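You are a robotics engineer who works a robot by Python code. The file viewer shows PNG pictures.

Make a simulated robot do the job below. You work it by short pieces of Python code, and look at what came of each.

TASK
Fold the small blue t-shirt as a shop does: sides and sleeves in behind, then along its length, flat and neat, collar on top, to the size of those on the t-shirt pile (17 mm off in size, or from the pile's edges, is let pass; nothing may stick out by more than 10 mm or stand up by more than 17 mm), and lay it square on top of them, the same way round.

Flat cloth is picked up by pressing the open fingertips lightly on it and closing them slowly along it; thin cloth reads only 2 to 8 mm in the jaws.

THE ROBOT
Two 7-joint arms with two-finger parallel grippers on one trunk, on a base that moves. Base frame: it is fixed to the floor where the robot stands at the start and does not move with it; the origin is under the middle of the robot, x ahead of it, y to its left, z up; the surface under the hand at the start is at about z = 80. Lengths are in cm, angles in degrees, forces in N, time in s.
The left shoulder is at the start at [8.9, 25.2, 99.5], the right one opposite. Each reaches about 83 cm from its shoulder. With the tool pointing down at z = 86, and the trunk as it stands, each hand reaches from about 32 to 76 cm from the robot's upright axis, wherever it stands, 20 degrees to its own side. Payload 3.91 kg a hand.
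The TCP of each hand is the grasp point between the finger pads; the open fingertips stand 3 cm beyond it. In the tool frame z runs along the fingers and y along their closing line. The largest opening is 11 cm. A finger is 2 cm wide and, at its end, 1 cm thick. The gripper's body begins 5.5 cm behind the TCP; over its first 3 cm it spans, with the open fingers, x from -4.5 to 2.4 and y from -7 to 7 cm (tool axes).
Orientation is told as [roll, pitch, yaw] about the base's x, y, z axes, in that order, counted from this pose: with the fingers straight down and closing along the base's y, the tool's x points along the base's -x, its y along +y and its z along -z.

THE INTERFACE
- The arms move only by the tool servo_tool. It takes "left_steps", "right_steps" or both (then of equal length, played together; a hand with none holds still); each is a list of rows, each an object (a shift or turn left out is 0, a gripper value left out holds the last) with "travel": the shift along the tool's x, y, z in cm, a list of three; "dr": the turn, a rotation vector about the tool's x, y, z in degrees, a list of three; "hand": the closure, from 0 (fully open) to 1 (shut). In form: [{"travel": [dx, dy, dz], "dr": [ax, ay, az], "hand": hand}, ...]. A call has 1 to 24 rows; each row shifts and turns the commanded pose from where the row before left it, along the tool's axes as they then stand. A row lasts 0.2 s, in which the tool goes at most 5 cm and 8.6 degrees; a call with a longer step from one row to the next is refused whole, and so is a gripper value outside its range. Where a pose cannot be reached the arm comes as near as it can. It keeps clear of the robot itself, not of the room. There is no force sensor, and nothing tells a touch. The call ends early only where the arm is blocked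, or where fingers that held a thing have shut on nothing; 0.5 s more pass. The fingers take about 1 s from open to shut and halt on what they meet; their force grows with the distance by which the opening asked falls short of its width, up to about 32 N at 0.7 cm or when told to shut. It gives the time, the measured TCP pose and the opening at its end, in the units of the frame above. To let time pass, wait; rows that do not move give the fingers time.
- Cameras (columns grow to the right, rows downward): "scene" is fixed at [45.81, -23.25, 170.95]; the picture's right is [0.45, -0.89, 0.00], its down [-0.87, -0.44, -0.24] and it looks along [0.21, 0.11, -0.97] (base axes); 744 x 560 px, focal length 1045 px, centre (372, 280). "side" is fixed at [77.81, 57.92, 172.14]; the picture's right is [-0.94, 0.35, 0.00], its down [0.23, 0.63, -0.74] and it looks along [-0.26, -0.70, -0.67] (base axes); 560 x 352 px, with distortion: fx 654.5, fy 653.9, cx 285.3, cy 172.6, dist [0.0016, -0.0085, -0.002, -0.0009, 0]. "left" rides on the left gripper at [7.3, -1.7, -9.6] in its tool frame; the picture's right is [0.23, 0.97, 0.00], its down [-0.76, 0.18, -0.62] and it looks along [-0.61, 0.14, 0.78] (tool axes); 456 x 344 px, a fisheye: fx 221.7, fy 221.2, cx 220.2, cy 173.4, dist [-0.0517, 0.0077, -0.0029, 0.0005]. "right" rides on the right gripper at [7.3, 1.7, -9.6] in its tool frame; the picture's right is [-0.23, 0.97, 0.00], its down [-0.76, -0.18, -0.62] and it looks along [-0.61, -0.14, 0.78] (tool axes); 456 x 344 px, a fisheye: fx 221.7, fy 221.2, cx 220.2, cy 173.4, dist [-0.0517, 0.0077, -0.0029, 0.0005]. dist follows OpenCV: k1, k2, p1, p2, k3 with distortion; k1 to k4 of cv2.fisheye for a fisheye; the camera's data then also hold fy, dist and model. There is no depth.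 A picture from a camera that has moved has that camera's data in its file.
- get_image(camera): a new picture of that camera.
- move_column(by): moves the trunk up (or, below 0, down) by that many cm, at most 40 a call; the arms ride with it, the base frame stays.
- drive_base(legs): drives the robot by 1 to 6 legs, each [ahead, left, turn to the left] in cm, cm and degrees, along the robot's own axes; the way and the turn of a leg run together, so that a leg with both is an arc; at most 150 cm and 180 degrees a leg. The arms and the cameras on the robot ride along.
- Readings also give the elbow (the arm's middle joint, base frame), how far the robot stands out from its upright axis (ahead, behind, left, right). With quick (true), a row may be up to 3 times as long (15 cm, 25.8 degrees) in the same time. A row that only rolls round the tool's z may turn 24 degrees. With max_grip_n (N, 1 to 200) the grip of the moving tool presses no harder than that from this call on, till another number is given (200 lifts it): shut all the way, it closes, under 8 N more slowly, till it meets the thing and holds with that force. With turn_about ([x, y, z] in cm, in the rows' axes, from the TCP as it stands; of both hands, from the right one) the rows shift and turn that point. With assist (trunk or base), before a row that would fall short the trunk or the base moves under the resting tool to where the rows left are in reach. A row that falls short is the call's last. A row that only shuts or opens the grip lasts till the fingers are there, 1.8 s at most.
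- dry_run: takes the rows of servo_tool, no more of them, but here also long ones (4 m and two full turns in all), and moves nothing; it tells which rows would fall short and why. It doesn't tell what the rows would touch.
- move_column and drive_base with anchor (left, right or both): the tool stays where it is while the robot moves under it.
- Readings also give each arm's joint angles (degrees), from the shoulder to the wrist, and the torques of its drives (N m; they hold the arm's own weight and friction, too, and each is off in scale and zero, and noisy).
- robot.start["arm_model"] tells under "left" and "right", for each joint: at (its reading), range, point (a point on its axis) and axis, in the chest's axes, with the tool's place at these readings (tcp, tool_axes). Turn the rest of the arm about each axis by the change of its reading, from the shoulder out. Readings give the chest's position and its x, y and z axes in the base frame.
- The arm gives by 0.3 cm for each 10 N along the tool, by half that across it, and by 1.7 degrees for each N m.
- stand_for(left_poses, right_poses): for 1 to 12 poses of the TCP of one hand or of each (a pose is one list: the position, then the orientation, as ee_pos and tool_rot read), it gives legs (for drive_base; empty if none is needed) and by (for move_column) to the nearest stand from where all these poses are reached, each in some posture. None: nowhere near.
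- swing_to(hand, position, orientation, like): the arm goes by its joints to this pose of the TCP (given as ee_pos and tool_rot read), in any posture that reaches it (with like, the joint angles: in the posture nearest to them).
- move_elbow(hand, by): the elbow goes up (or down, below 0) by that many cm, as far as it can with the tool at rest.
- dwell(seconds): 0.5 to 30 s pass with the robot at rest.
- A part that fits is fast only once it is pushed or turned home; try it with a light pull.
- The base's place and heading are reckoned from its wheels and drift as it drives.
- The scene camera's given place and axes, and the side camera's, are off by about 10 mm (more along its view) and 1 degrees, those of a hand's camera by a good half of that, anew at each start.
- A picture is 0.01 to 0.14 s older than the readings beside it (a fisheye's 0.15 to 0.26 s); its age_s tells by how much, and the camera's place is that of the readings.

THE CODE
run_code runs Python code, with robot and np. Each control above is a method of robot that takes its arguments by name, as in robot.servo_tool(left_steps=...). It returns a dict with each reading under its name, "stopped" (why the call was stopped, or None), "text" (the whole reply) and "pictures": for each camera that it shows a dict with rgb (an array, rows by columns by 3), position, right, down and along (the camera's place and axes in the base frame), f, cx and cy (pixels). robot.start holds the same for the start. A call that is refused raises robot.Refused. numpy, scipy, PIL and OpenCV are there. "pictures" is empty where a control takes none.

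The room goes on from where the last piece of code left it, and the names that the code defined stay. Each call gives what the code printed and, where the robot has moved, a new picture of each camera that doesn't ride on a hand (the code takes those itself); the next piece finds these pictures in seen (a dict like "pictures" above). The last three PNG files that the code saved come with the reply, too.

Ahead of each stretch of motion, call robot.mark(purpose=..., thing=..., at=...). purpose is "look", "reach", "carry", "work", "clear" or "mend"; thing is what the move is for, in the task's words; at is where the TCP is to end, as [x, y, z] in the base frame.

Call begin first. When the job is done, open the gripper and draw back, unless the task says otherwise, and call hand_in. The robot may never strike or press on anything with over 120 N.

Request:
begin()

```text
The code runs in /workdir/runs/start0.
time: 0.0
left_ee_pos: [36.21, 3.55, 111.66]
left_tool_rot: [0.1, 0.2, -0.4]
left_opening: 10.99
left_joint angles: [161.9, 17.0, -74.2, 97.3, -50.2, 108.2, -88.5]
left_joint torques: [13.57, 2.73, 4.89, -5.28, 0.11, -0.06, -0.01]
left_elbow: [34.91, 32.21, 119.29]
right_ee_pos: [48.77, -36.3, 107.4]
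right_tool_rot: [0.0, 0.3, 0.1]
right_opening: 10.99
right_joint angles: [10.7, 132.6, 43.0, 90.2, 128.3, -98.3, 27.8]
right_joint torques: [11.54, 7.86, 6.28, -4.15, 0.03, -0.02, 0.06]
right_elbow: [21.09, -48.3, 120.31]
trunk travel left (down, up): [-25.4, 26.0]
robot x, y, heading: [-0.08, 0.1, 0.3]
stands out: [54.0, 32.0, 39.0, 56.0]
chest position: [7.26, 0.0, 100.69]
chest axes: [[0.809, 0.0, -0.5878], [0.0, 1.0, 0.0], [0.5878, 0.0, 0.809]]
at 0 s; pictures: scene, side
```

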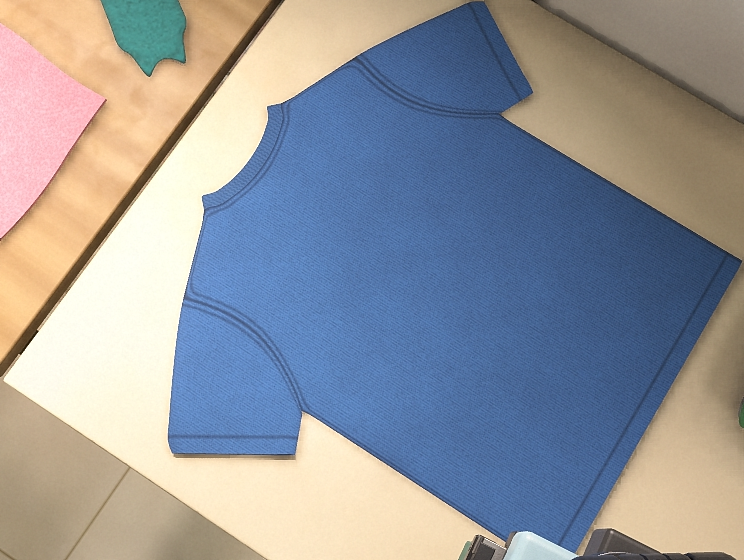

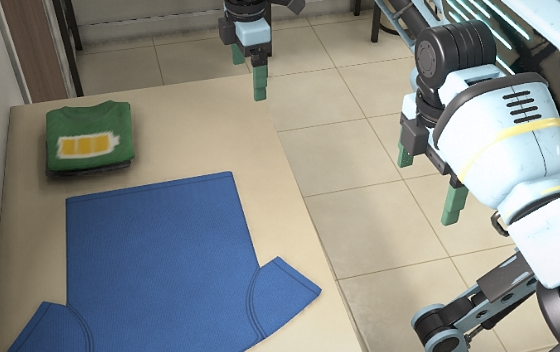

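```python
import numpy as np, cv2, os
from PIL import Image
print(os.getcwd())
print(robot.start.keys())
print(robot.start['text'])
print(robot.start['arm_model'])
P0={}
for c in ['scene','side','left','right']:
    r=robot.get_image(camera=c)
    P0[c]=r['pictures'][c]
    print(c,{k:v for k,v in P0[c].items() if k!='rgb'})
def save(name,rgb,s=1):
    im=Image.fromarray(rgb)
    if s!=1: im=im.resize((int(im.width*s),int(im.height*s)),Image.BICUBIC)
    im.save(name)
save('side0.png',P0['side']['rgb'],2.5)
save('left0.png',P0['left']['rgb'],2.5)
save('right0.png',P0['right']['rgb'],2.5)
```

```text
/workdir/runs/start0
dict_keys(['stopped', 'text', 'time', 'left_ee_pos', 'left_tool_rot', 'left_opening', 'left_joint angles', 'left_joint torques', 'left_elbow', 'right_ee_pos', 'right_tool_rot', 'right_opening', 'right_joint angles', 'right_joint torques', 'right_elbow', 'trunk travel left (down, up)', 'robot x, y, heading', 'stands out', 'chest position', 'chest axes', 'pictures', 'arm_model'])
time: 0.0
left_ee_pos: [36.21, 3.55, 111.66]
left_tool_rot: [0.1, 0.2, -0.4]
left_opening: 10.99
left_joint angles: [161.9, 17.0, -74.2, 97.3, -50.2, 108.2, -88.5]
left_joint torques: [13.57, 2.73, 4.89, -5.28, 0.11, -0.06, -0.01]
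left_elbow: [34.91, 32.21, 119.29]
right_ee_pos: [48.77, -36.3, 107.4]
right_tool_rot: [0.0, 0.3, 0.1]
right_opening: 10.99
right_joint angles: [10.7, 132.6, 43.0, 90.2, 128.3, -98.3, 27.8]
right_joint torques: [11.54, 7.86, 6.28, -4.15, 0.03, -0.02, 0.06]
right_elbow: [21.09, -48.3, 120.31]
trunk travel left (down, up): [-25.4, 26.0]
robot x, y, heading: [-0.08, 0.1, 0.3]
stands out: [54.0, 32.0, 39.0, 56.0]
chest position: [7.26, 0.0, 100.69]
chest axes: [[0.809, 0.0, -0.5878], [0.0, 1.0, 0.0], [0.5878, 0.0, 0.809]]
{'left': {'at': [161.88, 17.04, -74.23, 97.32, -50.25, 108.17, -88.49], 'range': [[-66.0, 170.0], [-23.0, 147.0], [-147.0, 147.0], [2.0, 144.0], [-164.0, 164.0], [-115.0, 115.0], [-172.0, 172.0]], 'point': [[2.0, 18.2, 0.0], [2.0, 25.2, 0.0], [4.97, 28.13, 9.07], [11.39, 32.19, 31.3], [10.17, 23.37, 36.44], [5.84, 3.53, 41.32], [9.06, 3.53, 36.86]], 'axis': [[0.0, -1.0, 0.0], [-0.9504, 0.0, 0.3111], [-0.2974, -0.293, -0.9087], [0.9394, -0.2599, -0.2237], [0.2071, 0.95, -0.2339], [0.8108, -0.0329, 0.5844], [-0.5847, -0.001, 0.8112]], 'slides': [False, False, False, False, False, False, False], 'tcp': [16.95, 3.55, 25.91], 'tool_axes': [[-0.8112, 0.0065, -0.5847], [0.0047, 1.0, 0.0046], [0.5847, 0.001, -0.8112]]}, 'right': {'at': [10.71, 132.58, 42.98, 90.17, 128.31, -98.32, 27.8], 'range': [[-66.0, 170.0], [-23.0, 147.0], [-147.0, 147.0], [2.0, 144.0], [-164.0, 164.0], [-115.0, 115.0], [-172.0, 172.0]], 'point': [[2.0, -18.2, 0.0], [2.0, -25.2, 0.0], [0.74, -32.55, 6.64], [-0.31, -48.32, 24.01], [5.47, -45.97, 32.18], [18.55, -36.29, 45.28], [21.76, -36.29, 40.81]], 'axis': [[0.0, -1.0, 0.0], [-0.9826, 0.0, -0.1859], [-0.1258, -0.7364, 0.6648], [-0.77, 0.495, 0.4026], [0.6259, 0.4634, 0.6272], [0.3801, -0.8836, 0.2735], [0.5833, -0.0005, -0.8123]], 'slides':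 [False, False, False, False, False, False, False], 'tcp': [29.63, -36.3, 29.85], 'tool_axes': [[-0.8123, -0.0022, -0.5833], [-0.0015, 1.0, -0.0017], [0.5833, -0.0005, -0.8123]]}}
scene {'position': array([ 45.81, -23.25, 170.95]), 'right': array([ 0.4508, -0.8926,  0.    ]), 'down': array([-0.8664, -0.4375, -0.2408]), 'along': array([ 0.215 ,  0.1086, -0.9706]), 'f': 1045.0, 'cx': 372.0, 'cy': 280.0, 'age_s': 0.104}
side {'position': array([ 77.81,  57.92, 172.14]), 'right': array([-0.9365,  0.3506,  0.    ]), 'down': array([ 0.2344,  0.6262, -0.7436]), 'along': array([-0.2607, -0.6964, -0.6686]), 'f': 654.5, 'cx': 285.3, 'cy': 172.6, 'fy': 653.9, 'dist': array([ 0.0016, -0.0085, -0.002 , -0.0009,  0.    ]), 'model': 'radial', 'age_s': 0.105}
left {'position': array([ 28.95,   1.94, 121.31]), 'right': array([-0.2185,  0.9758,  0.0021]), 'down': array([0.7649, 0.1699, 0.6212]), 'along': array([ 0.6059,  0.1374, -0.7835]), 'f': 221.7, 'cx': 220.2, 'cy': 173.4, 'fy': 221.2, 'dist': array([-0.0517,  0.0077, -0.0029,  0.0005]), 'model': 'fisheye', 'age_s': 0.202}
right {'position': array([ 41.52, -34.54, 117.09]), 'right': array([ 0.2272,  0.9739, -0.001 ]), 'down': array([ 0.7646, -0.1778,  0.6195]), 'along': array([ 0.6032, -0.1415, -0.785 ]), 'f': 221.7, 'cx': 220.2, 'cy': 173.4, 'fy': 221.2, 'dist': array([-0.0517,  0.0077, -0.0029,  0.0005]), 'model': 'fisheye', 'age_s': 0.175}
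at 0 s; pictures: side0.png, left0.png, right0.png
```

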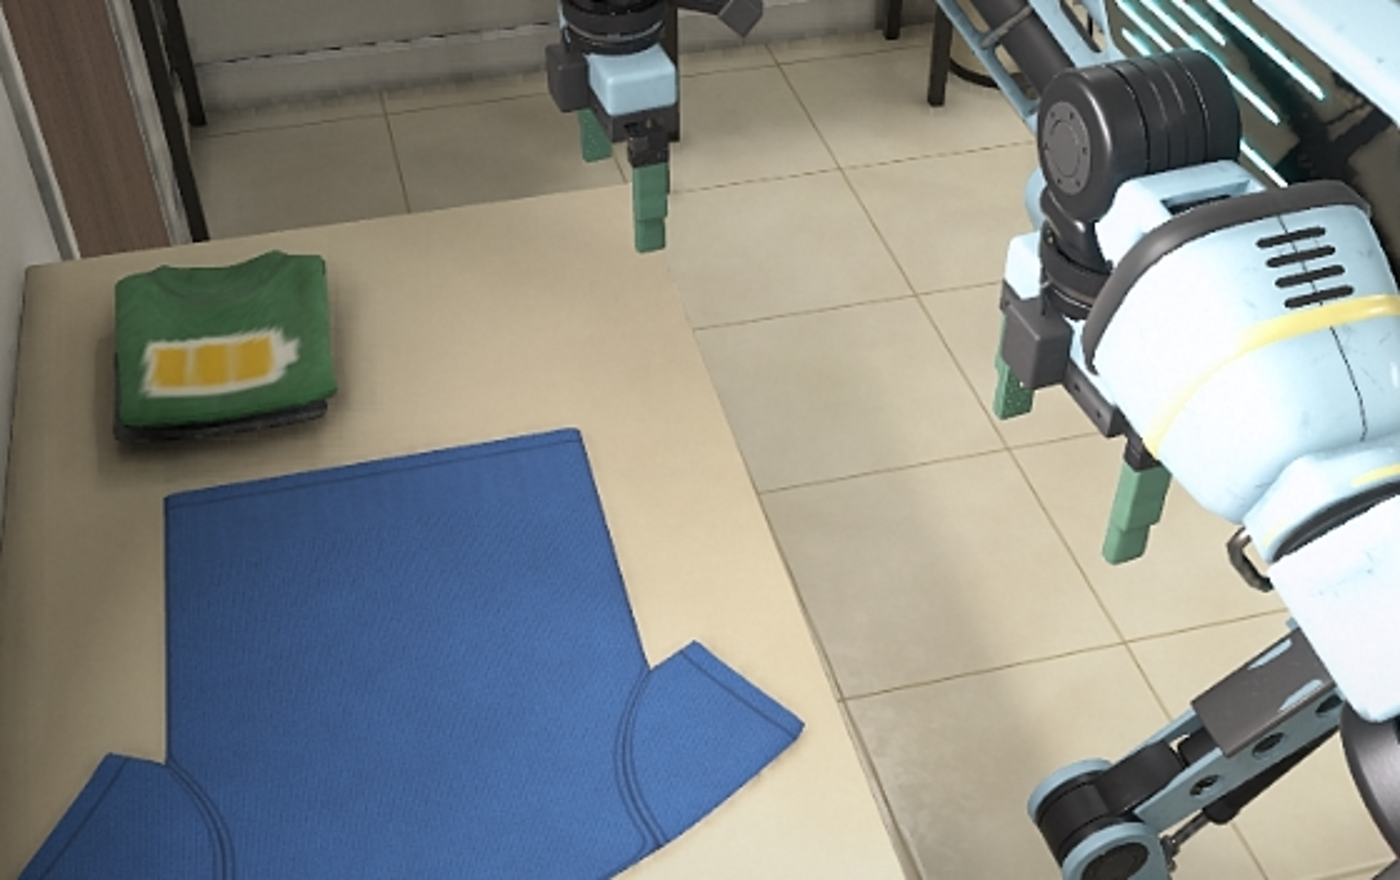

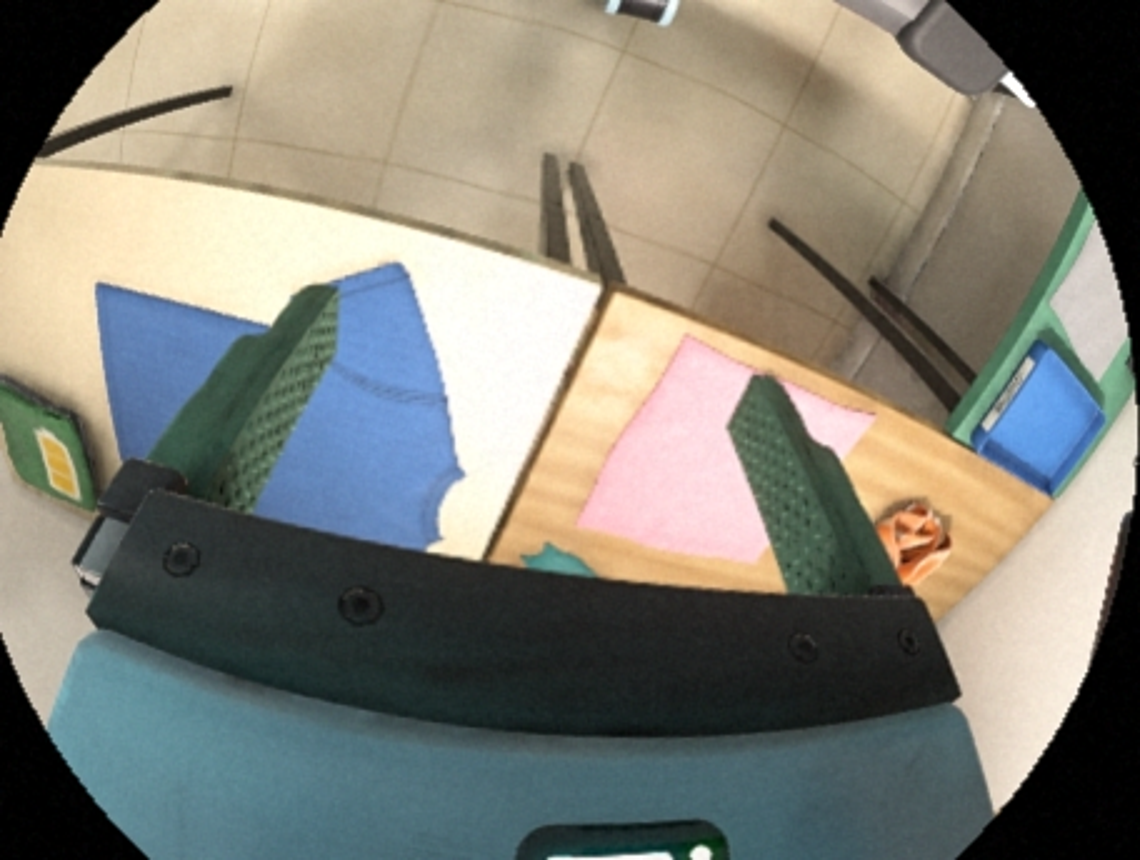

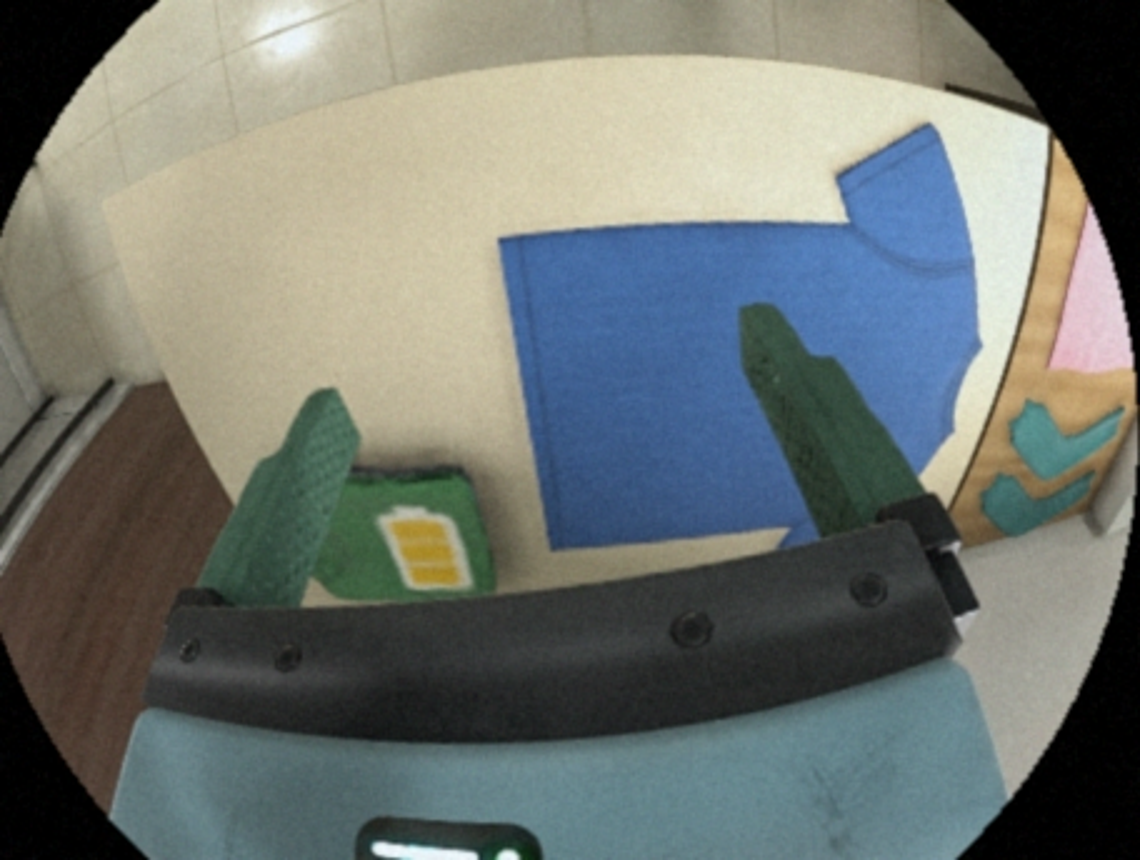

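```python
def ray(p,u,v):
    f=p['f'];fy=p.get('fy',f)
    K=np.array([[f,0,p['cx']],[0,fy,p['cy']],[0,0,1.]])
    pt=np.array([[[u,v]]],float)
    m=p.get('model')
    if m=='fisheye': n=cv2.fisheye.undistortPoints(pt,K,np.array(p['dist'],float))[0,0]
    elif m: n=cv2.undistortPoints(pt,K,np.array(p['dist'],float))[0,0]
    else: n=np.array([(u-p['cx'])/f,(v-p['cy'])/fy])
    d=n[0]*np.array(p['right'])+n[1]*np.array(p['down'])+np.array(p['along'])
    return np.array(p['position'],float),d/np.linalg.norm(d)
def onz(p,u,v,z):
    o,d=ray(p,u,v); return o+d*(z-o[2])/d[2]
def proj(p,X):
    X=np.asarray(X,float); sh=X.shape[:-1]; X=X.reshape(-1,3)-p['position']
    R=np.array([p['right'],p['down'],p['along']]); c=X@R.T
    f=p['f'];fy=p.get('fy',f);m=p.get('model')
    if m=='fisheye':
        r=np.hypot(c[:,0],c[:,1])+1e-12; th=np.arctan2(r,c[:,2]); k=p['dist']
        td=th*(1+k[0]*th**2+k[1]*th**4+k[2]*th**6+k[3]*th**8)
        x=c[:,0]/r*td;y=c[:,1]/r*td
    else:
        x=c[:,0]/c[:,2];y=c[:,1]/c[:,2]
        if m:
            k1,k2,p1,p2,k3=p['dist'];r2=x*x+y*y;g=1+k1*r2+k2*r2**2+k3*r2**3
            x,y=x*g+2*p1*x*y+p2*(r2+2*x*x),y*g+p1*(r2+2*y*y)+2*p2*x*y
    return np.stack([x*f+p['cx'],y*fy+p['cy']],-1).reshape(sh+(2,))
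def tri(obs):
    A=np.zeros((3,3));b=np.zeros(3);rs=[]
    for p,u,v in obs:
        o,d=ray(p,u,v);M=np.eye(3)-np.outer(d,d);A+=M;b+=M@o;rs.append((o,M))
    X=np.linalg.solve(A,b)
    return X,[round(float(np.linalg.norm(M@(X-o))),2) for o,M in rs]
def top(p,z,xr=(35,105),yr=(-75,20),s=12,grid=5):
    # picture: up = +x, left = +y
    xs=np.arange(xr[1],xr[0],-1/s);ys=np.arange(yr[1],yr[0],-1/s)
    Y,X=np.meshgrid(ys,xs);uv=proj(p,np.stack([X,Y,np.full_like(X,z)],-1)).astype(np.float32)
    im=cv2.remap(p['rgb'],uv[...,0],uv[...,1],cv2.INTER_CUBIC)
    if grid:
        ov=im.copy()
        for x in range(int(np.ceil(xr[0]/grid)*grid),int(xr[1])+1,grid):
            r=int(round((xr[1]-x)*s));cv2.line(ov,(0,r),(im.shape[1],r),(255,255,255),1);cv2.putText(im,str(x),(2,r-2),0,0.45,(255,0,0),1);cv2.putText(ov,str(x),(2,r-2),0,0.45,(255,0,0),1)
        for y in range(int(np.ceil(yr[0]/grid)*grid),int(yr[1])+1,grid):
            c=int(round((yr[1]-y)*s));cv2.line(ov,(c,0),(c,im.shape[0]),(255,255,255),1);cv2.putText(im,str(y),(c+2,12),0,0.45,(255,0,0),1);cv2.putText(ov,str(y),(c+2,12),0,0.45,(255,0,0),1)
        im=cv2.addWeighted(im,0.7,ov,0.3,0)
    return im
np.set_printoptions(precision=2,suppress=True)
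S,D,L,R=P0['scene'],P0['side'],P0['left'],P0['right']
h=lambda a,b:(a/2.5-0.3,b/2.5-0.3)
pts={'hemfar':[(S,741.5,261),(D,*h(164,495)),(R,*h(551,550))],
'hemnear':[(D,*h(579,428)),(R,*h(499,239)),(L,*h(96,282))],
'pitnear':[(S,303,410),(D,*h(650,668)),(R,*h(849,223))],
'cuffnear_low':[(S,296,455),(D,*h(695,641)),(R,*h(837,177))],
'cuffnear_up':[(S,171,452),(D,*h(804,726)),(R,*h(933,122)),(L,*h(401,262))],
'pitfar':[(S,501,113),(D,*h(167,763)),(R,*h(790,527))],
'collarnear':[(S,203,196),(R,*h(983,346)),(L,*h(466,474))],
'collarfar':[(S,268,106),(R,*h(955,432)),(L,*h(443,540))]}
for k,o in pts.items():
    print(k,*tri(o),[onz(*a,80)[:2] for a in o])
Image.fromarray(top(S,80)).save('tS.png');Image.fromarray(top(D,80)).save('tD.png');Image.fromarray(top(R,80)).save('tR.png')
```

```text
hemfar [ 84.15 -43.61  80.92] [2.46, 2.17, 0.92] [array([ 82.53, -41.99]), array([ 86.12, -46.47]), array([ 85.02, -44.75])]
hemnear [ 51.97 -41.35  80.51] [0.76, 0.64, 0.87] [array([ 52.37, -42.55]), array([ 52.32, -40.83]), array([ 51.32, -41.89])]
pitnear [ 54.42 -14.32  80.88] [2.06, 1.19, 0.94] [array([ 52.85, -12.97]), array([ 55.22, -15.67]), array([ 55.25, -14.66])]
cuffnear_low [ 50.65 -15.45  81.13] [1.9, 1.11, 0.84] [array([ 49.15, -14.23]), array([ 51.28, -16.94]), array([ 51.47, -15.56])]
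cuffnear_up [46.06 -5.93 80.87] [1.96, 1.08, 0.87, 0.46] [array([44.52, -4.5 ]), array([46.79, -6.9 ]), array([46.91, -5.82]), array([46.2 , -6.51])]
pitfar [ 87.58 -18.04  80.32] [2.36, 1.55, 1.05] [array([ 85.73, -16.58]), array([ 89.03, -19.3 ]), array([ 88.44, -18.87])]
collarnear [66.74  2.34 81.39] [1.82, 1.51, 0.53] [array([66.05,  4.3 ]), array([68.84,  2.67]), array([67.84,  1.83])]
collarfar [76.82  0.91 81.84] [1.94, 1.57, 0.49] [array([76.54,  3.17]), array([79.61,  1.38]), array([78.93,  0.35])]
at 0 s; pictures: tS.png, tD.png, tR.png
```

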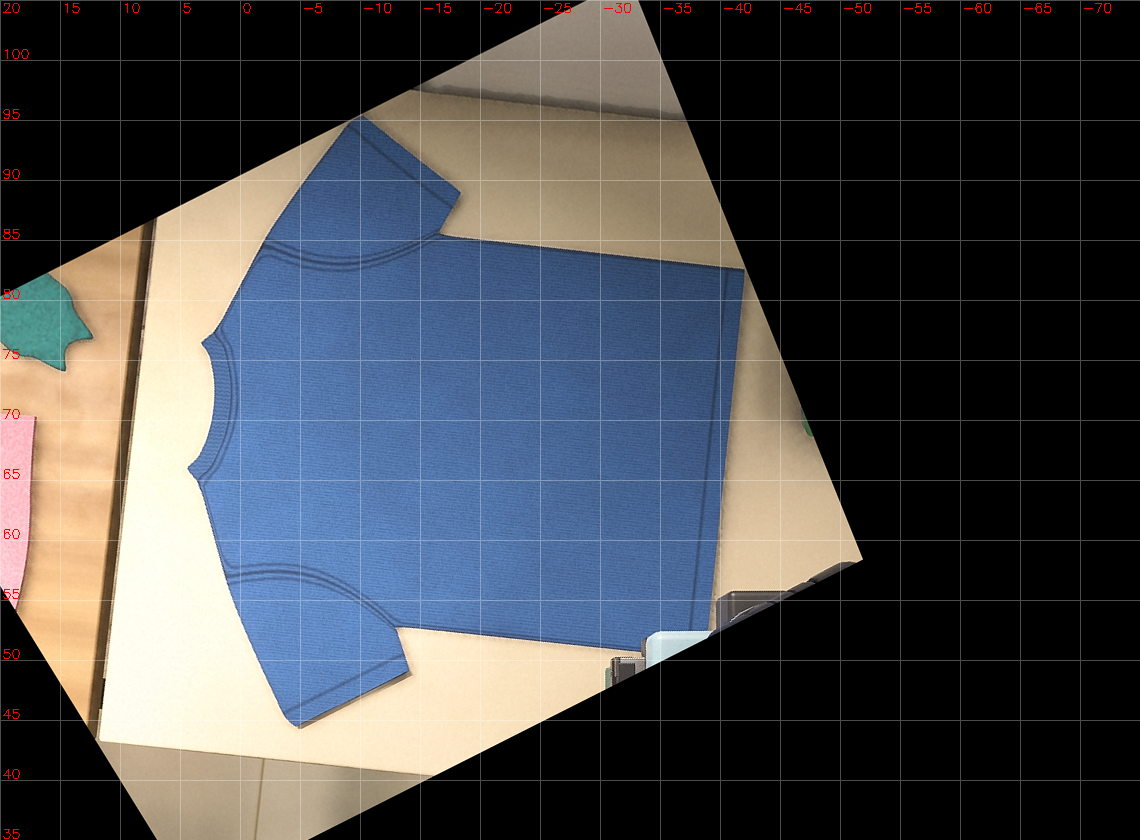

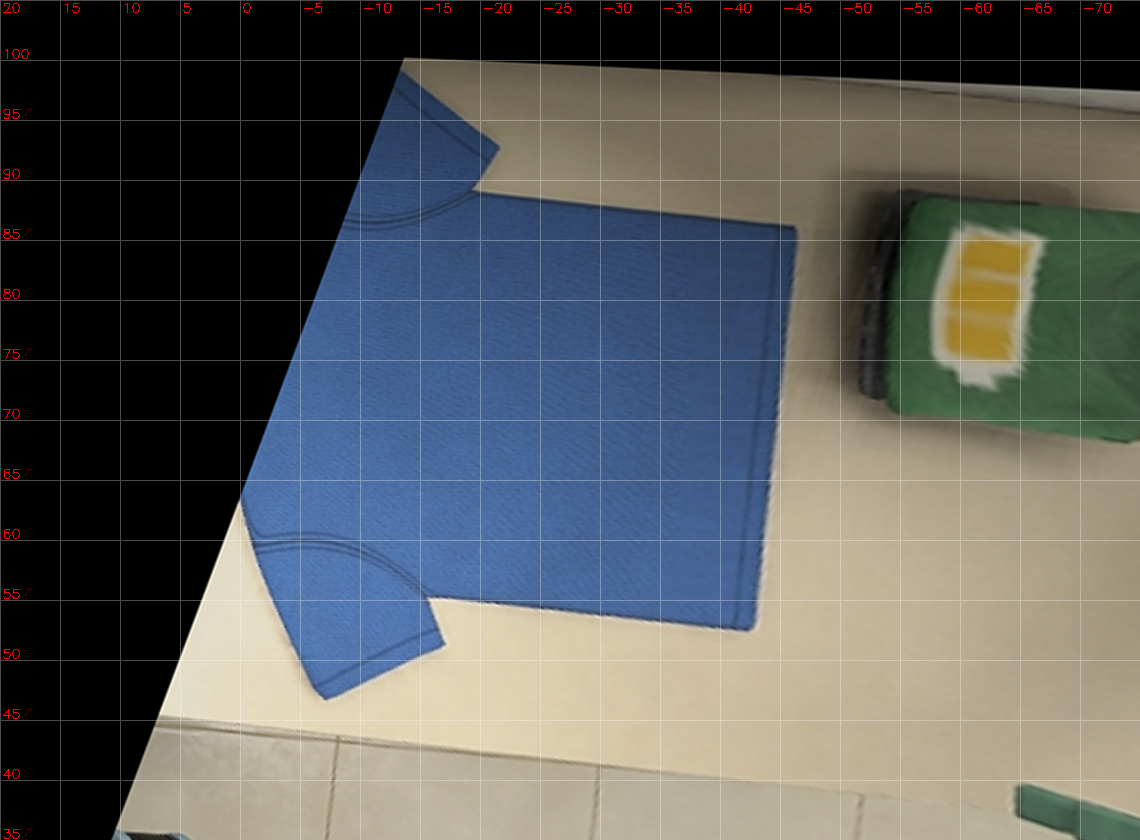

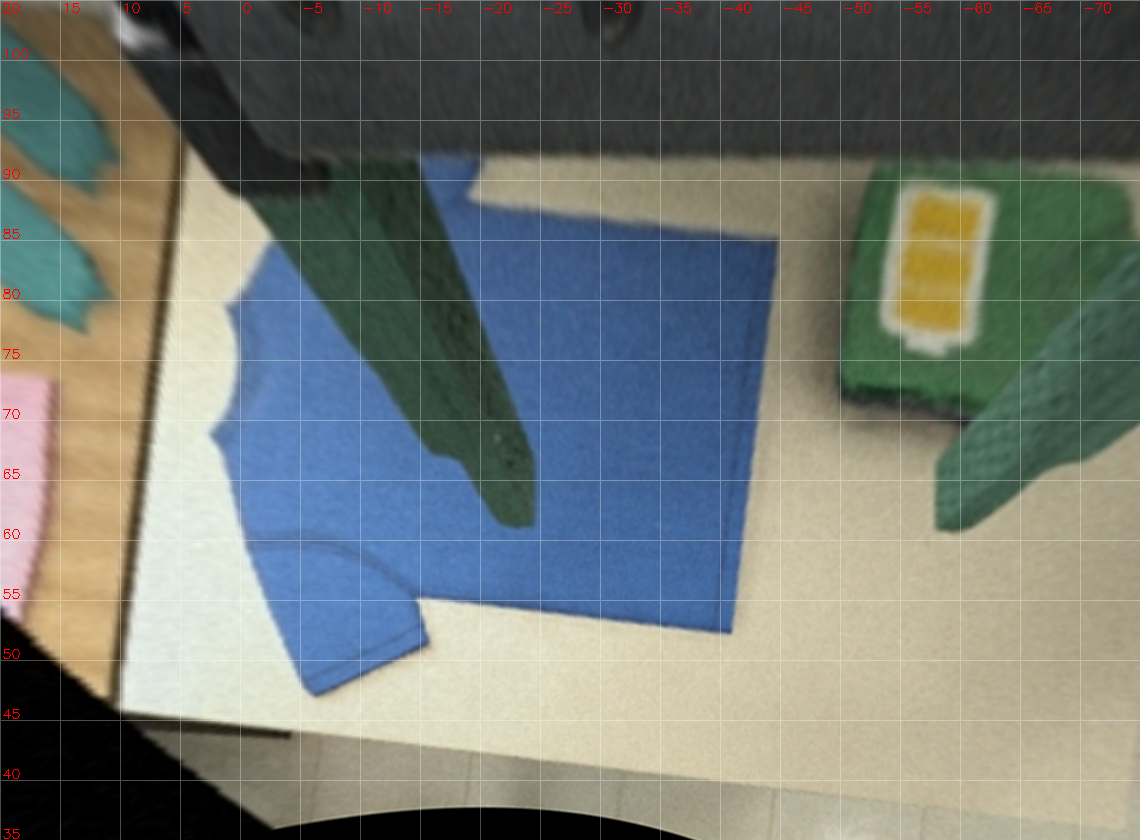

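```python
def avg(c,n=6):
    ps=[robot.get_image(camera=c)['pictures'][c] for i in range(n)]
    p=dict(ps[-1]);p['rgb']=np.mean([q['rgb'].astype(float) for q in ps],0).round().astype(np.uint8);return p
def crop(p,x0,y0,x1,y1,s,name=None,gam=1.0,tick=10):
    im=p['rgb'][y0:y1,x0:x1]
    im=(255*(im/255.)**gam).astype(np.uint8)
    im=cv2.resize(im,None,fx=s,fy=s,interpolation=cv2.INTER_CUBIC)
    if tick:
        for x in range((x0//tick+1)*tick,x1,tick):
            c=int((x-x0+.5)*s);cv2.line(im,(c,0),(c,8),(255,0,0),1);cv2.putText(im,str(x),(c-12,20),0,0.4,(255,0,0),1)
        for y in range((y0//tick+1)*tick,y1,tick):
            c=int((y-y0+.5)*s);cv2.line(im,(0,c),(8,c),(255,0,0),1);cv2.putText(im,str(y),(10,c+4),0,0.4,(255,0,0),1)
    if name: Image.fromarray(im).save(name)
    return im
S,D,L,R=[avg(c) for c in ['scene','side','left','right']]
print(robot.get_image(camera='side')['time'])
crop(D,25,85,155,195,9,'a.png',0.7);crop(R,110,170,215,255,10,'b.png',0.7);crop(S,150,370,330,480,6,'c.png')
print(tri([(D,435,325),(L,256,3)]))
```

```text
Traceback (most recent call last):
  File "code3", line 17, in <module>
    print(robot.get_image(camera='side')['time'])
          ~~~~~~~~~~~~~~~~~~~~~~~~~~~~~~^^^^^^^^
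KeyError: 'time'
at 0 s; pictures: none, as the robot has not moved
```

```python
crop(D,25,85,155,195,9,'a.png',0.7);crop(R,110,170,215,255,10,'b.png',0.7);crop(S,150,370,330,480,6,'c.png')
print(tri([(D,435,325),(L,256,3)]))
```

```text
(array([25.44,  5.51, 75.66]), [4.31, 4.31])
at 0 s; pictures: a.png, b.png, c.png
```

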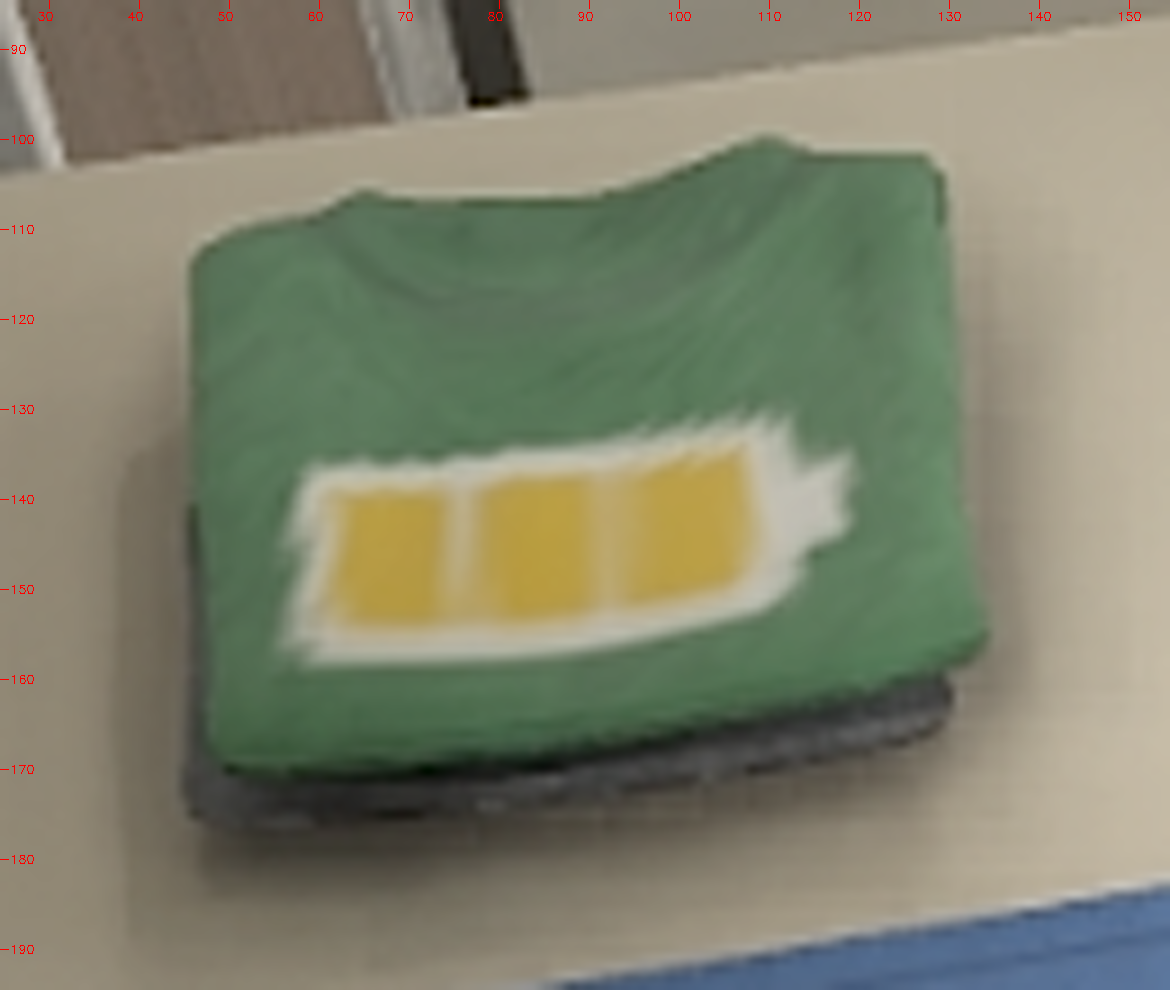

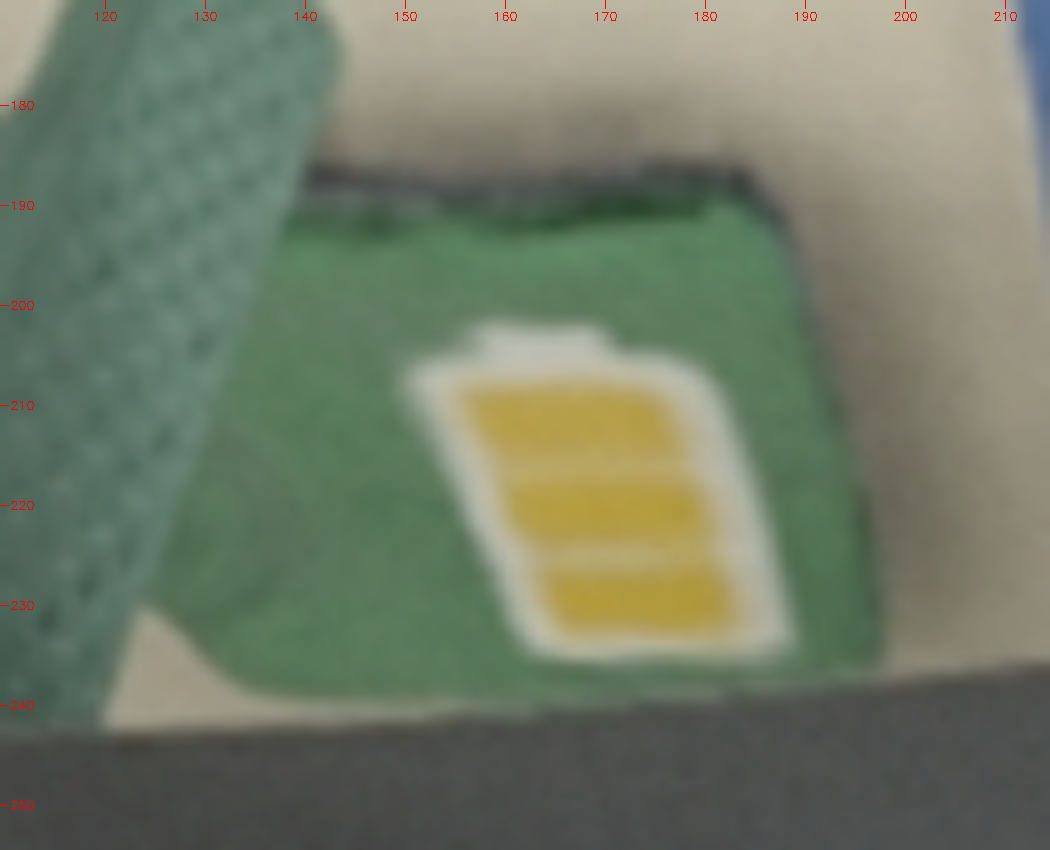

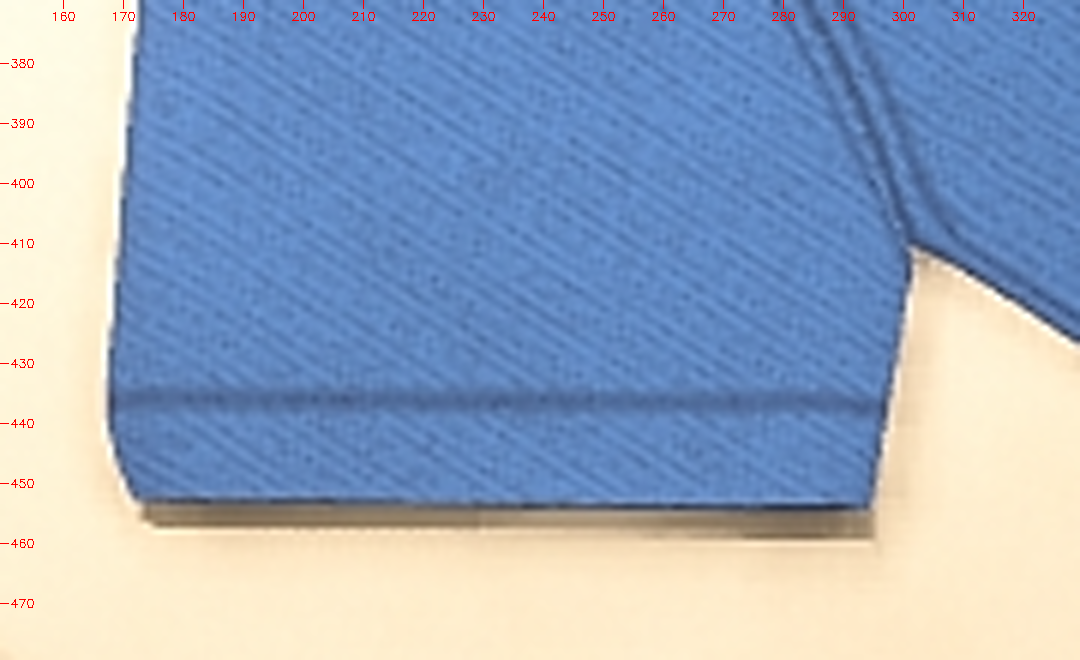

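```python
def mark_crops(items,name,r=14,s=9,cols=5):
    tiles=[]
    for lab,p,u,v in items:
        M=np.array([[s,0,(r-u)*s],[0,s,(r-v)*s]],float)
        t=cv2.warpAffine(p['rgb'],M,(2*r*s,2*r*s),flags=cv2.INTER_CUBIC)
        c=r*s
        cv2.drawMarker(t,(c,c),(255,0,0),cv2.MARKER_CROSS,14,1)
        for k in range(-10,11,5):
            cv2.line(t,(c+k*s,0),(c+k*s,6),(255,0,0),1);cv2.line(t,(0,c+k*s),(6,c+k*s),(255,0,0),1)
        cv2.putText(t,f'{lab} {u:.1f},{v:.1f}',(8,2*r*s-6),0,0.45,(255,255,0),1);tiles.append(t)
    while len(tiles)%cols: tiles.append(np.zeros_like(tiles[0]))
    Image.fromarray(np.vstack([np.hstack(tiles[i:i+cols]) for i in range(0,len(tiles),cols)])).save(name)
cams={'S':S,'D':D,'L':L,'R':R}
obs={'hemfar':{'S':(741.5,261),'D':h(164,495),'R':h(551,550)},
'hemnear':{'D':h(579,428),'R':h(499,239),'L':h(96,282)},
'pitnear':{'S':(301.5,410),'D':h(650,668),'R':h(849,223)},
'cuffnl':{'S':(294.5,454),'D':h(695,641),'R':h(837,177)},
'cuffnu':{'S':(172,452.5),'D':h(804,726),'R':h(933,122),'L':h(401,262)},
'pitfar':{'S':(501,113),'D':h(167,763),'R':h(790,527)},
'cufffl':{'S':(533,94),'D':h(110,753)},
'coln':{'S':(203,196),'R':h(983,346),'L':h(466,474)},
'colf':{'S':(268,106),'R':h(955,432),'L':h(443,540)},
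'tabnl':{'S':(3,379),'R':h(1050,128),'L':h(603,287)},
'tabnr':{'D':h(640,185),'R':h(102,203)},
'pink':{'S':(106,100),'L':h(577,526),'R':h(1049,369)}}
items=[(k+' '+c,cams[c],*uv) for k,o in obs.items() for c,uv in o.items()]
mark_crops(items[:20],'a.png');mark_crops(items[20:],'b.png')
st=robot.start
from scipy.spatial.transform import Rotation as Rot
R0=np.diag([-1.,1,-1])
def rotm(rpy): return Rot.from_euler('xyz',rpy,degrees=True).as_matrix()@R0
def rpy(M): return Rot.from_matrix(M@R0.T).as_euler('xyz',degrees=True)
it=[]
for hn in ['left','right']:
    M=rotm(st[hn+'_tool_rot']);p=np.array(st[hn+'_ee_pos'])
    for sg in (1,-1):
        X=p+M@np.array([0,sg*6,3.])
        it.append((hn+str(sg),D,*proj(D,X)))
        c=L if hn=='left' else R
        it.append((hn+str(sg),c,*proj(c,p+M@np.array([1,sg*5.5,3.]))))
mark_crops(it,'c.png',r=20,s=7,cols=4)
```

```text
at 0 s; pictures: a.png, b.png, c.png
```

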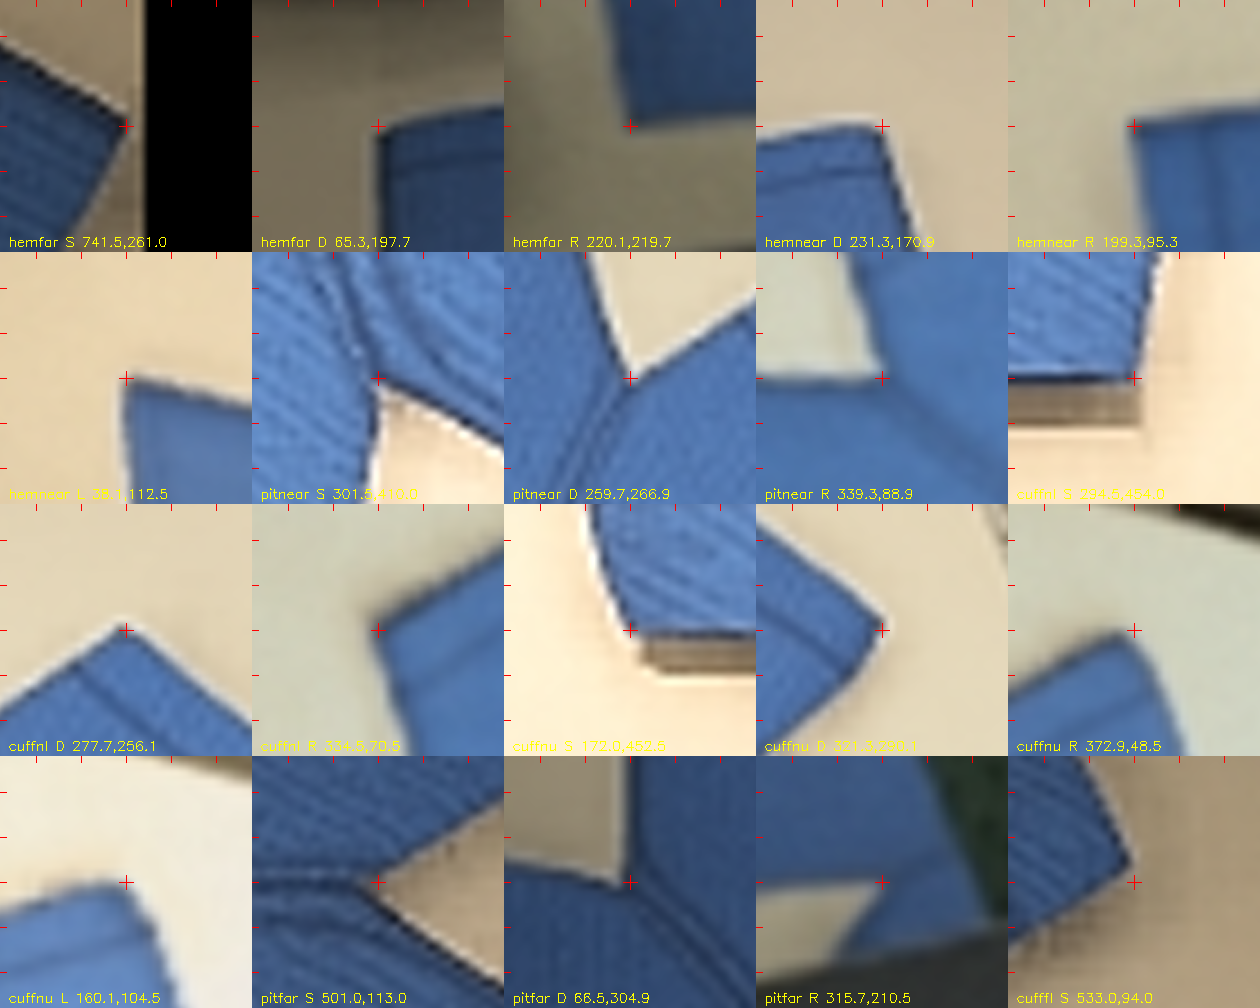

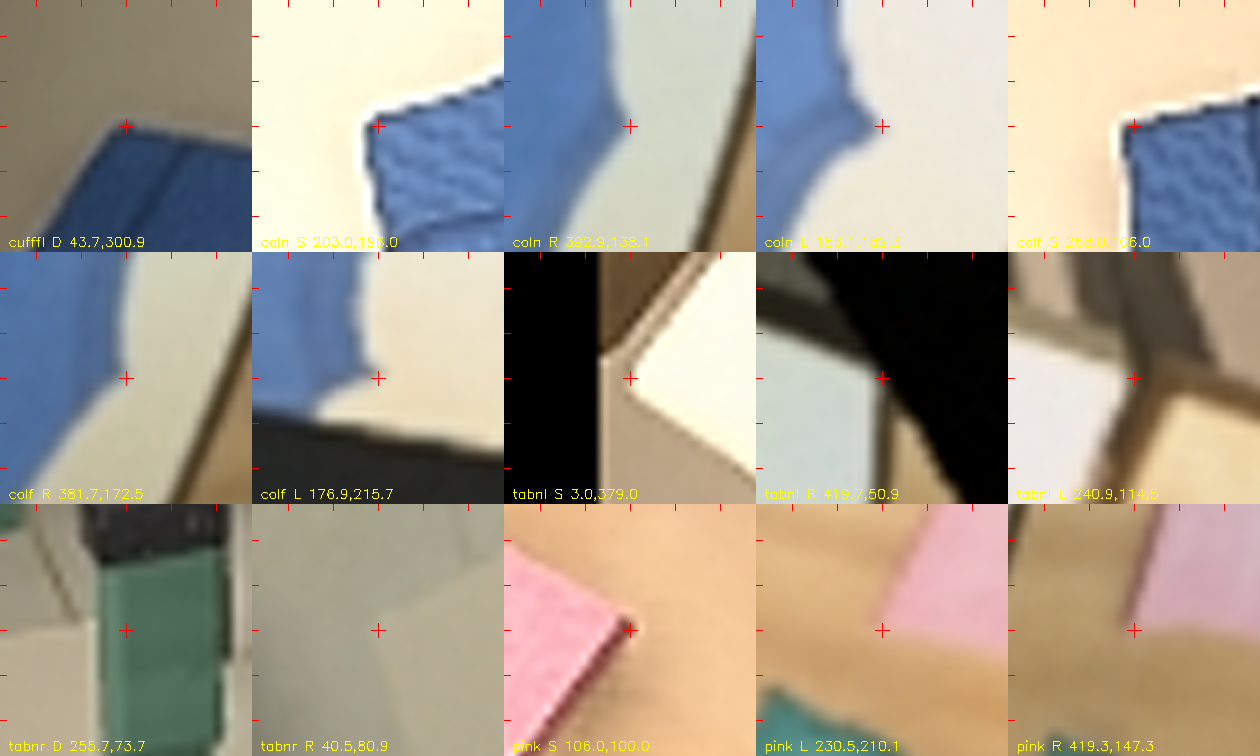

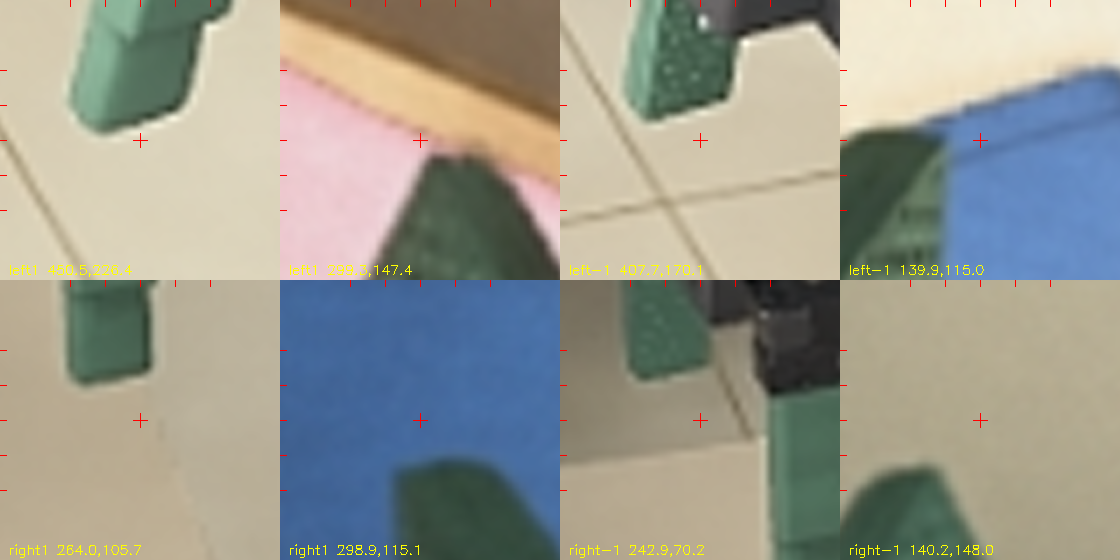

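```python
from scipy.optimize import least_squares
adj={('pitfar','S'):(-1,0.3),('cufffl','S'):(0,-2),('cufffl','D'):(-0.7,0),('coln','S'):(-1.3,-0.5),('colf','S'):(-1.3,0),('colf','L'):(0,-0.7),('pitfar','D'):(-0.3,0.6),('cuffnu','R'):(-0.5,0),('cuffnl','R'):(-0.7,-0.5),('cuffnl','D'):(0,-0.4),('cuffnu','D'):(0.3,-0.4),('hemnear','R'):(-0.5,-0.3),('tabnl','S'):(-0.5,0.7),('tabnl','R'):(-0.7,-0.7),('tabnl','L'):(-0.6,-1),('pink','S'):(-0.8,-1),('pink','R'):(-0.5,0),('pink','L'):(-0.5,0),('pitnear','S'):(0,0.5),('pitnear','D'):(0,0.5)}
OB=[]  # (point name, picture, camera name, u, v, sigma)
cn={'S':'scene','D':'side','L':'left','R':'right'}
for k,o in obs.items():
    if k=='tabnr': continue
    for c,uv in o.items():
        a=adj.get((k,c),(0,0));OB.append((k,cams[c],cn[c],uv[0]+a[0],uv[1]+a[1],0.7))
for k,d,r in [('pr1',(84.5,146.5),(170.3,220.8)),('pr2',(100.5,143.5),(167,212)),('pr3',(68,146.7),(173.8,229.5))]:
    OB.append((k,D,'side',*d,1.0));OB.append((k,R,'right',*r,0.7))
KN=[]
def tp(hn,v,st=st): return np.array(st[hn+'_ee_pos'])+rotm(st[hn+'_tool_rot'])@np.array(v,float)
KN+=[(tp('left',[0,6.5,3]),D,'side',450.9,223.8,2.5),(tp('left',[0,-5.5,3]),D,'side',406.3,165.8,2.5),(tp('right',[0,6.5,3]),D,'side',260.4,100.1,2),(tp('right',[0,-5.5,3]),D,'side',239,63.9,2),
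(tp('left',[1,5.5,3]),L,'left',300.7,149.5,1.5),(tp('left',[1,-5.5,3]),L,'left',135.3,114.3,1.5),(tp('right',[1,5.5,3]),R,'right',295.2,121.8,1.5),(tp('right',[1,-5.5,3]),R,'right',134.3,154.4,1.5)]
CN=['scene','side','left','right']
def corr(p,c6):
    A=np.array([p['right'],p['down'],p['along']]).T
    q=dict(p);q['position']=np.array(p['position'])+A@c6[:3]
    B=A@Rot.from_rotvec(np.radians(c6[3:])).as_matrix()
    q['right'],q['down'],q['along']=B.T;return q
flat=['hemfar','hemnear','pitnear','pitfar','coln','colf','cuffnl','cuffnu','cufffl']
def BA():
    names=sorted({o[0] for o in OB})
    X0=[tri([(o[1],o[3],o[4]) for o in OB if o[0]==n])[0] for n in names]
    def f(x):
        C={c:x[6*i:6*i+6] for i,c in enumerate(CN)};zt=x[24];X=dict(zip(names,x[25:].reshape(-1,3)));r=[]
        for n,p,c,u,v,s in OB: r+=list((proj(corr(p,C[c]),X[n])-[u,v])/s)
        for Xk,p,c,u,v,s in KN: r+=list((proj(corr(p,C[c]),Xk)-[u,v])/s)
        for c in CN:
            sg=np.array([.7,.7,1.2,.7,.7,.7])*(1 if c in('scene','side') else .6);r+=list(C[c]/sg)
        for n in flat: r.append((X[n][2]-zt-0.4)/0.15)
        r.append((X['tabnl'][2]-zt)/0.1);r.append((zt-80)/1.0)
        return np.array(r)
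    s=least_squares(f,np.r_[np.zeros(24),80,np.ravel(X0)],loss='soft_l1')
    cov=np.linalg.inv(s.jac.T@s.jac)
    C={c:s.x[6*i:6*i+6] for i,c in enumerate(CN)}
    print('cost',s.cost,len(s.fun),'zt',s.x[24],'+-',cov[24,24]**.5)
    return C,s.x[24],dict(zip(names,s.x[25:].reshape(-1,3))),s
C,zt,X,sol=BA()
print(C);print(X);print(sol.fun.round(1))
Sc,Dc,Lc,Rc=[corr(p,C[c]) for p,c in zip([S,D,L,R],CN)]
Image.fromarray(top(Sc,zt+.4,(38,103),(-80,15))).save('tS.png');Image.fromarray(top(Dc,X['pr1'][2]-0.5,(60,95),(-82,-40),24,grid=2)).save('tD.png');Image.fromarray(top(Rc,X['pr1'][2]-0.5,(60,95),(-82,-40),24,grid=2)).save('tR.png')
```

```text
cost 14.589887771796533 129 zt 79.50209495605127 +- 0.30216044107283085
{'scene': array([ 0.14, -0.48, -0.42,  0.31,  1.35,  0.22]), 'side': array([ 0.06,  0.08,  2.01, -0.49,  0.35,  0.02]), 'left': array([-0.08, -0.21,  0.53, -0.35,  0.85, -0.42]), 'right': array([ 0.32, -0.5 ,  0.12, -0.05,  0.13, -0.35])}
{'colf': array([78.68,  1.6 , 79.92]), 'coln': array([68.13,  2.83, 79.88]), 'cufffl': array([ 91.36, -20.27,  79.93]), 'cuffnl': array([ 50.97, -15.61,  80.  ]), 'cuffnu': array([46.44, -6.02, 79.89]), 'hemfar': array([ 84.72, -44.21,  79.91]), 'hemnear': array([ 51.94, -40.47,  79.92]), 'pink': array([72.35, 15.3 , 80.38]), 'pitfar': array([ 87.98, -18.32,  79.78]), 'pitnear': array([ 54.67, -14.41,  79.87]), 'pr1': array([ 79.  , -55.29,  82.92]), 'pr2': array([ 75.72, -54.82,  83.03]), 'pr3': array([ 82.13, -55.6 ,  83.36]), 'tabnl': array([45.37, 10.39, 79.5 ])}
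[ 0.1 -0.1  0.9  0.8 -0.4  0.7 -0.2  0.1 -0.1 -0.3  0.1  0.1  0.3 -0.6
  0.7 -0.3  0.1 -0.9 -0.2  0.5 -0.5  0.8 -0.2  0.5 -0.5 -0.5 -0.3 -0.2
 -0.6 -0.3 -0.9 -0.6 -0.5  0.2 -1.  -1.   0.1  0.3  0.3 -0.1  0.5  0.4
  0.2  0.3  0.2 -0.   0.6  0.8  0.4  0.1  0.3 -0.4  1.1  0.2  0.   0.4
 -0.2  0.3  0.3  0.8 -0.1 -0.1 -0.4 -0.7  0.3  0.2 -0.3 -0.5  0.2 -0.4
 -0.1 -0.1  0.1 -0.1  0.1  0.2 -0.1  0.2  0.3  0.   0.5  0.1 -0.1 -0.1
 -0.2 -0.1 -0.4 -0.3  0.  -0.1  0.1  0.2  0.4 -0.1  0.2 -0.7 -0.4  0.4
  1.9  0.3  0.1  0.1  1.7 -0.7  0.5  0.  -0.2 -0.5  0.7 -0.8  2.  -1.
  0.8 -1.2  0.2 -0.1  0.3 -0.8  0.1  0.1 -0.2 -0.8 -0.2  0.1  0.6 -0.1
  0.2 -0.1 -0.5]
at 0 s; pictures: tS.png, tD.png, tR.png
```

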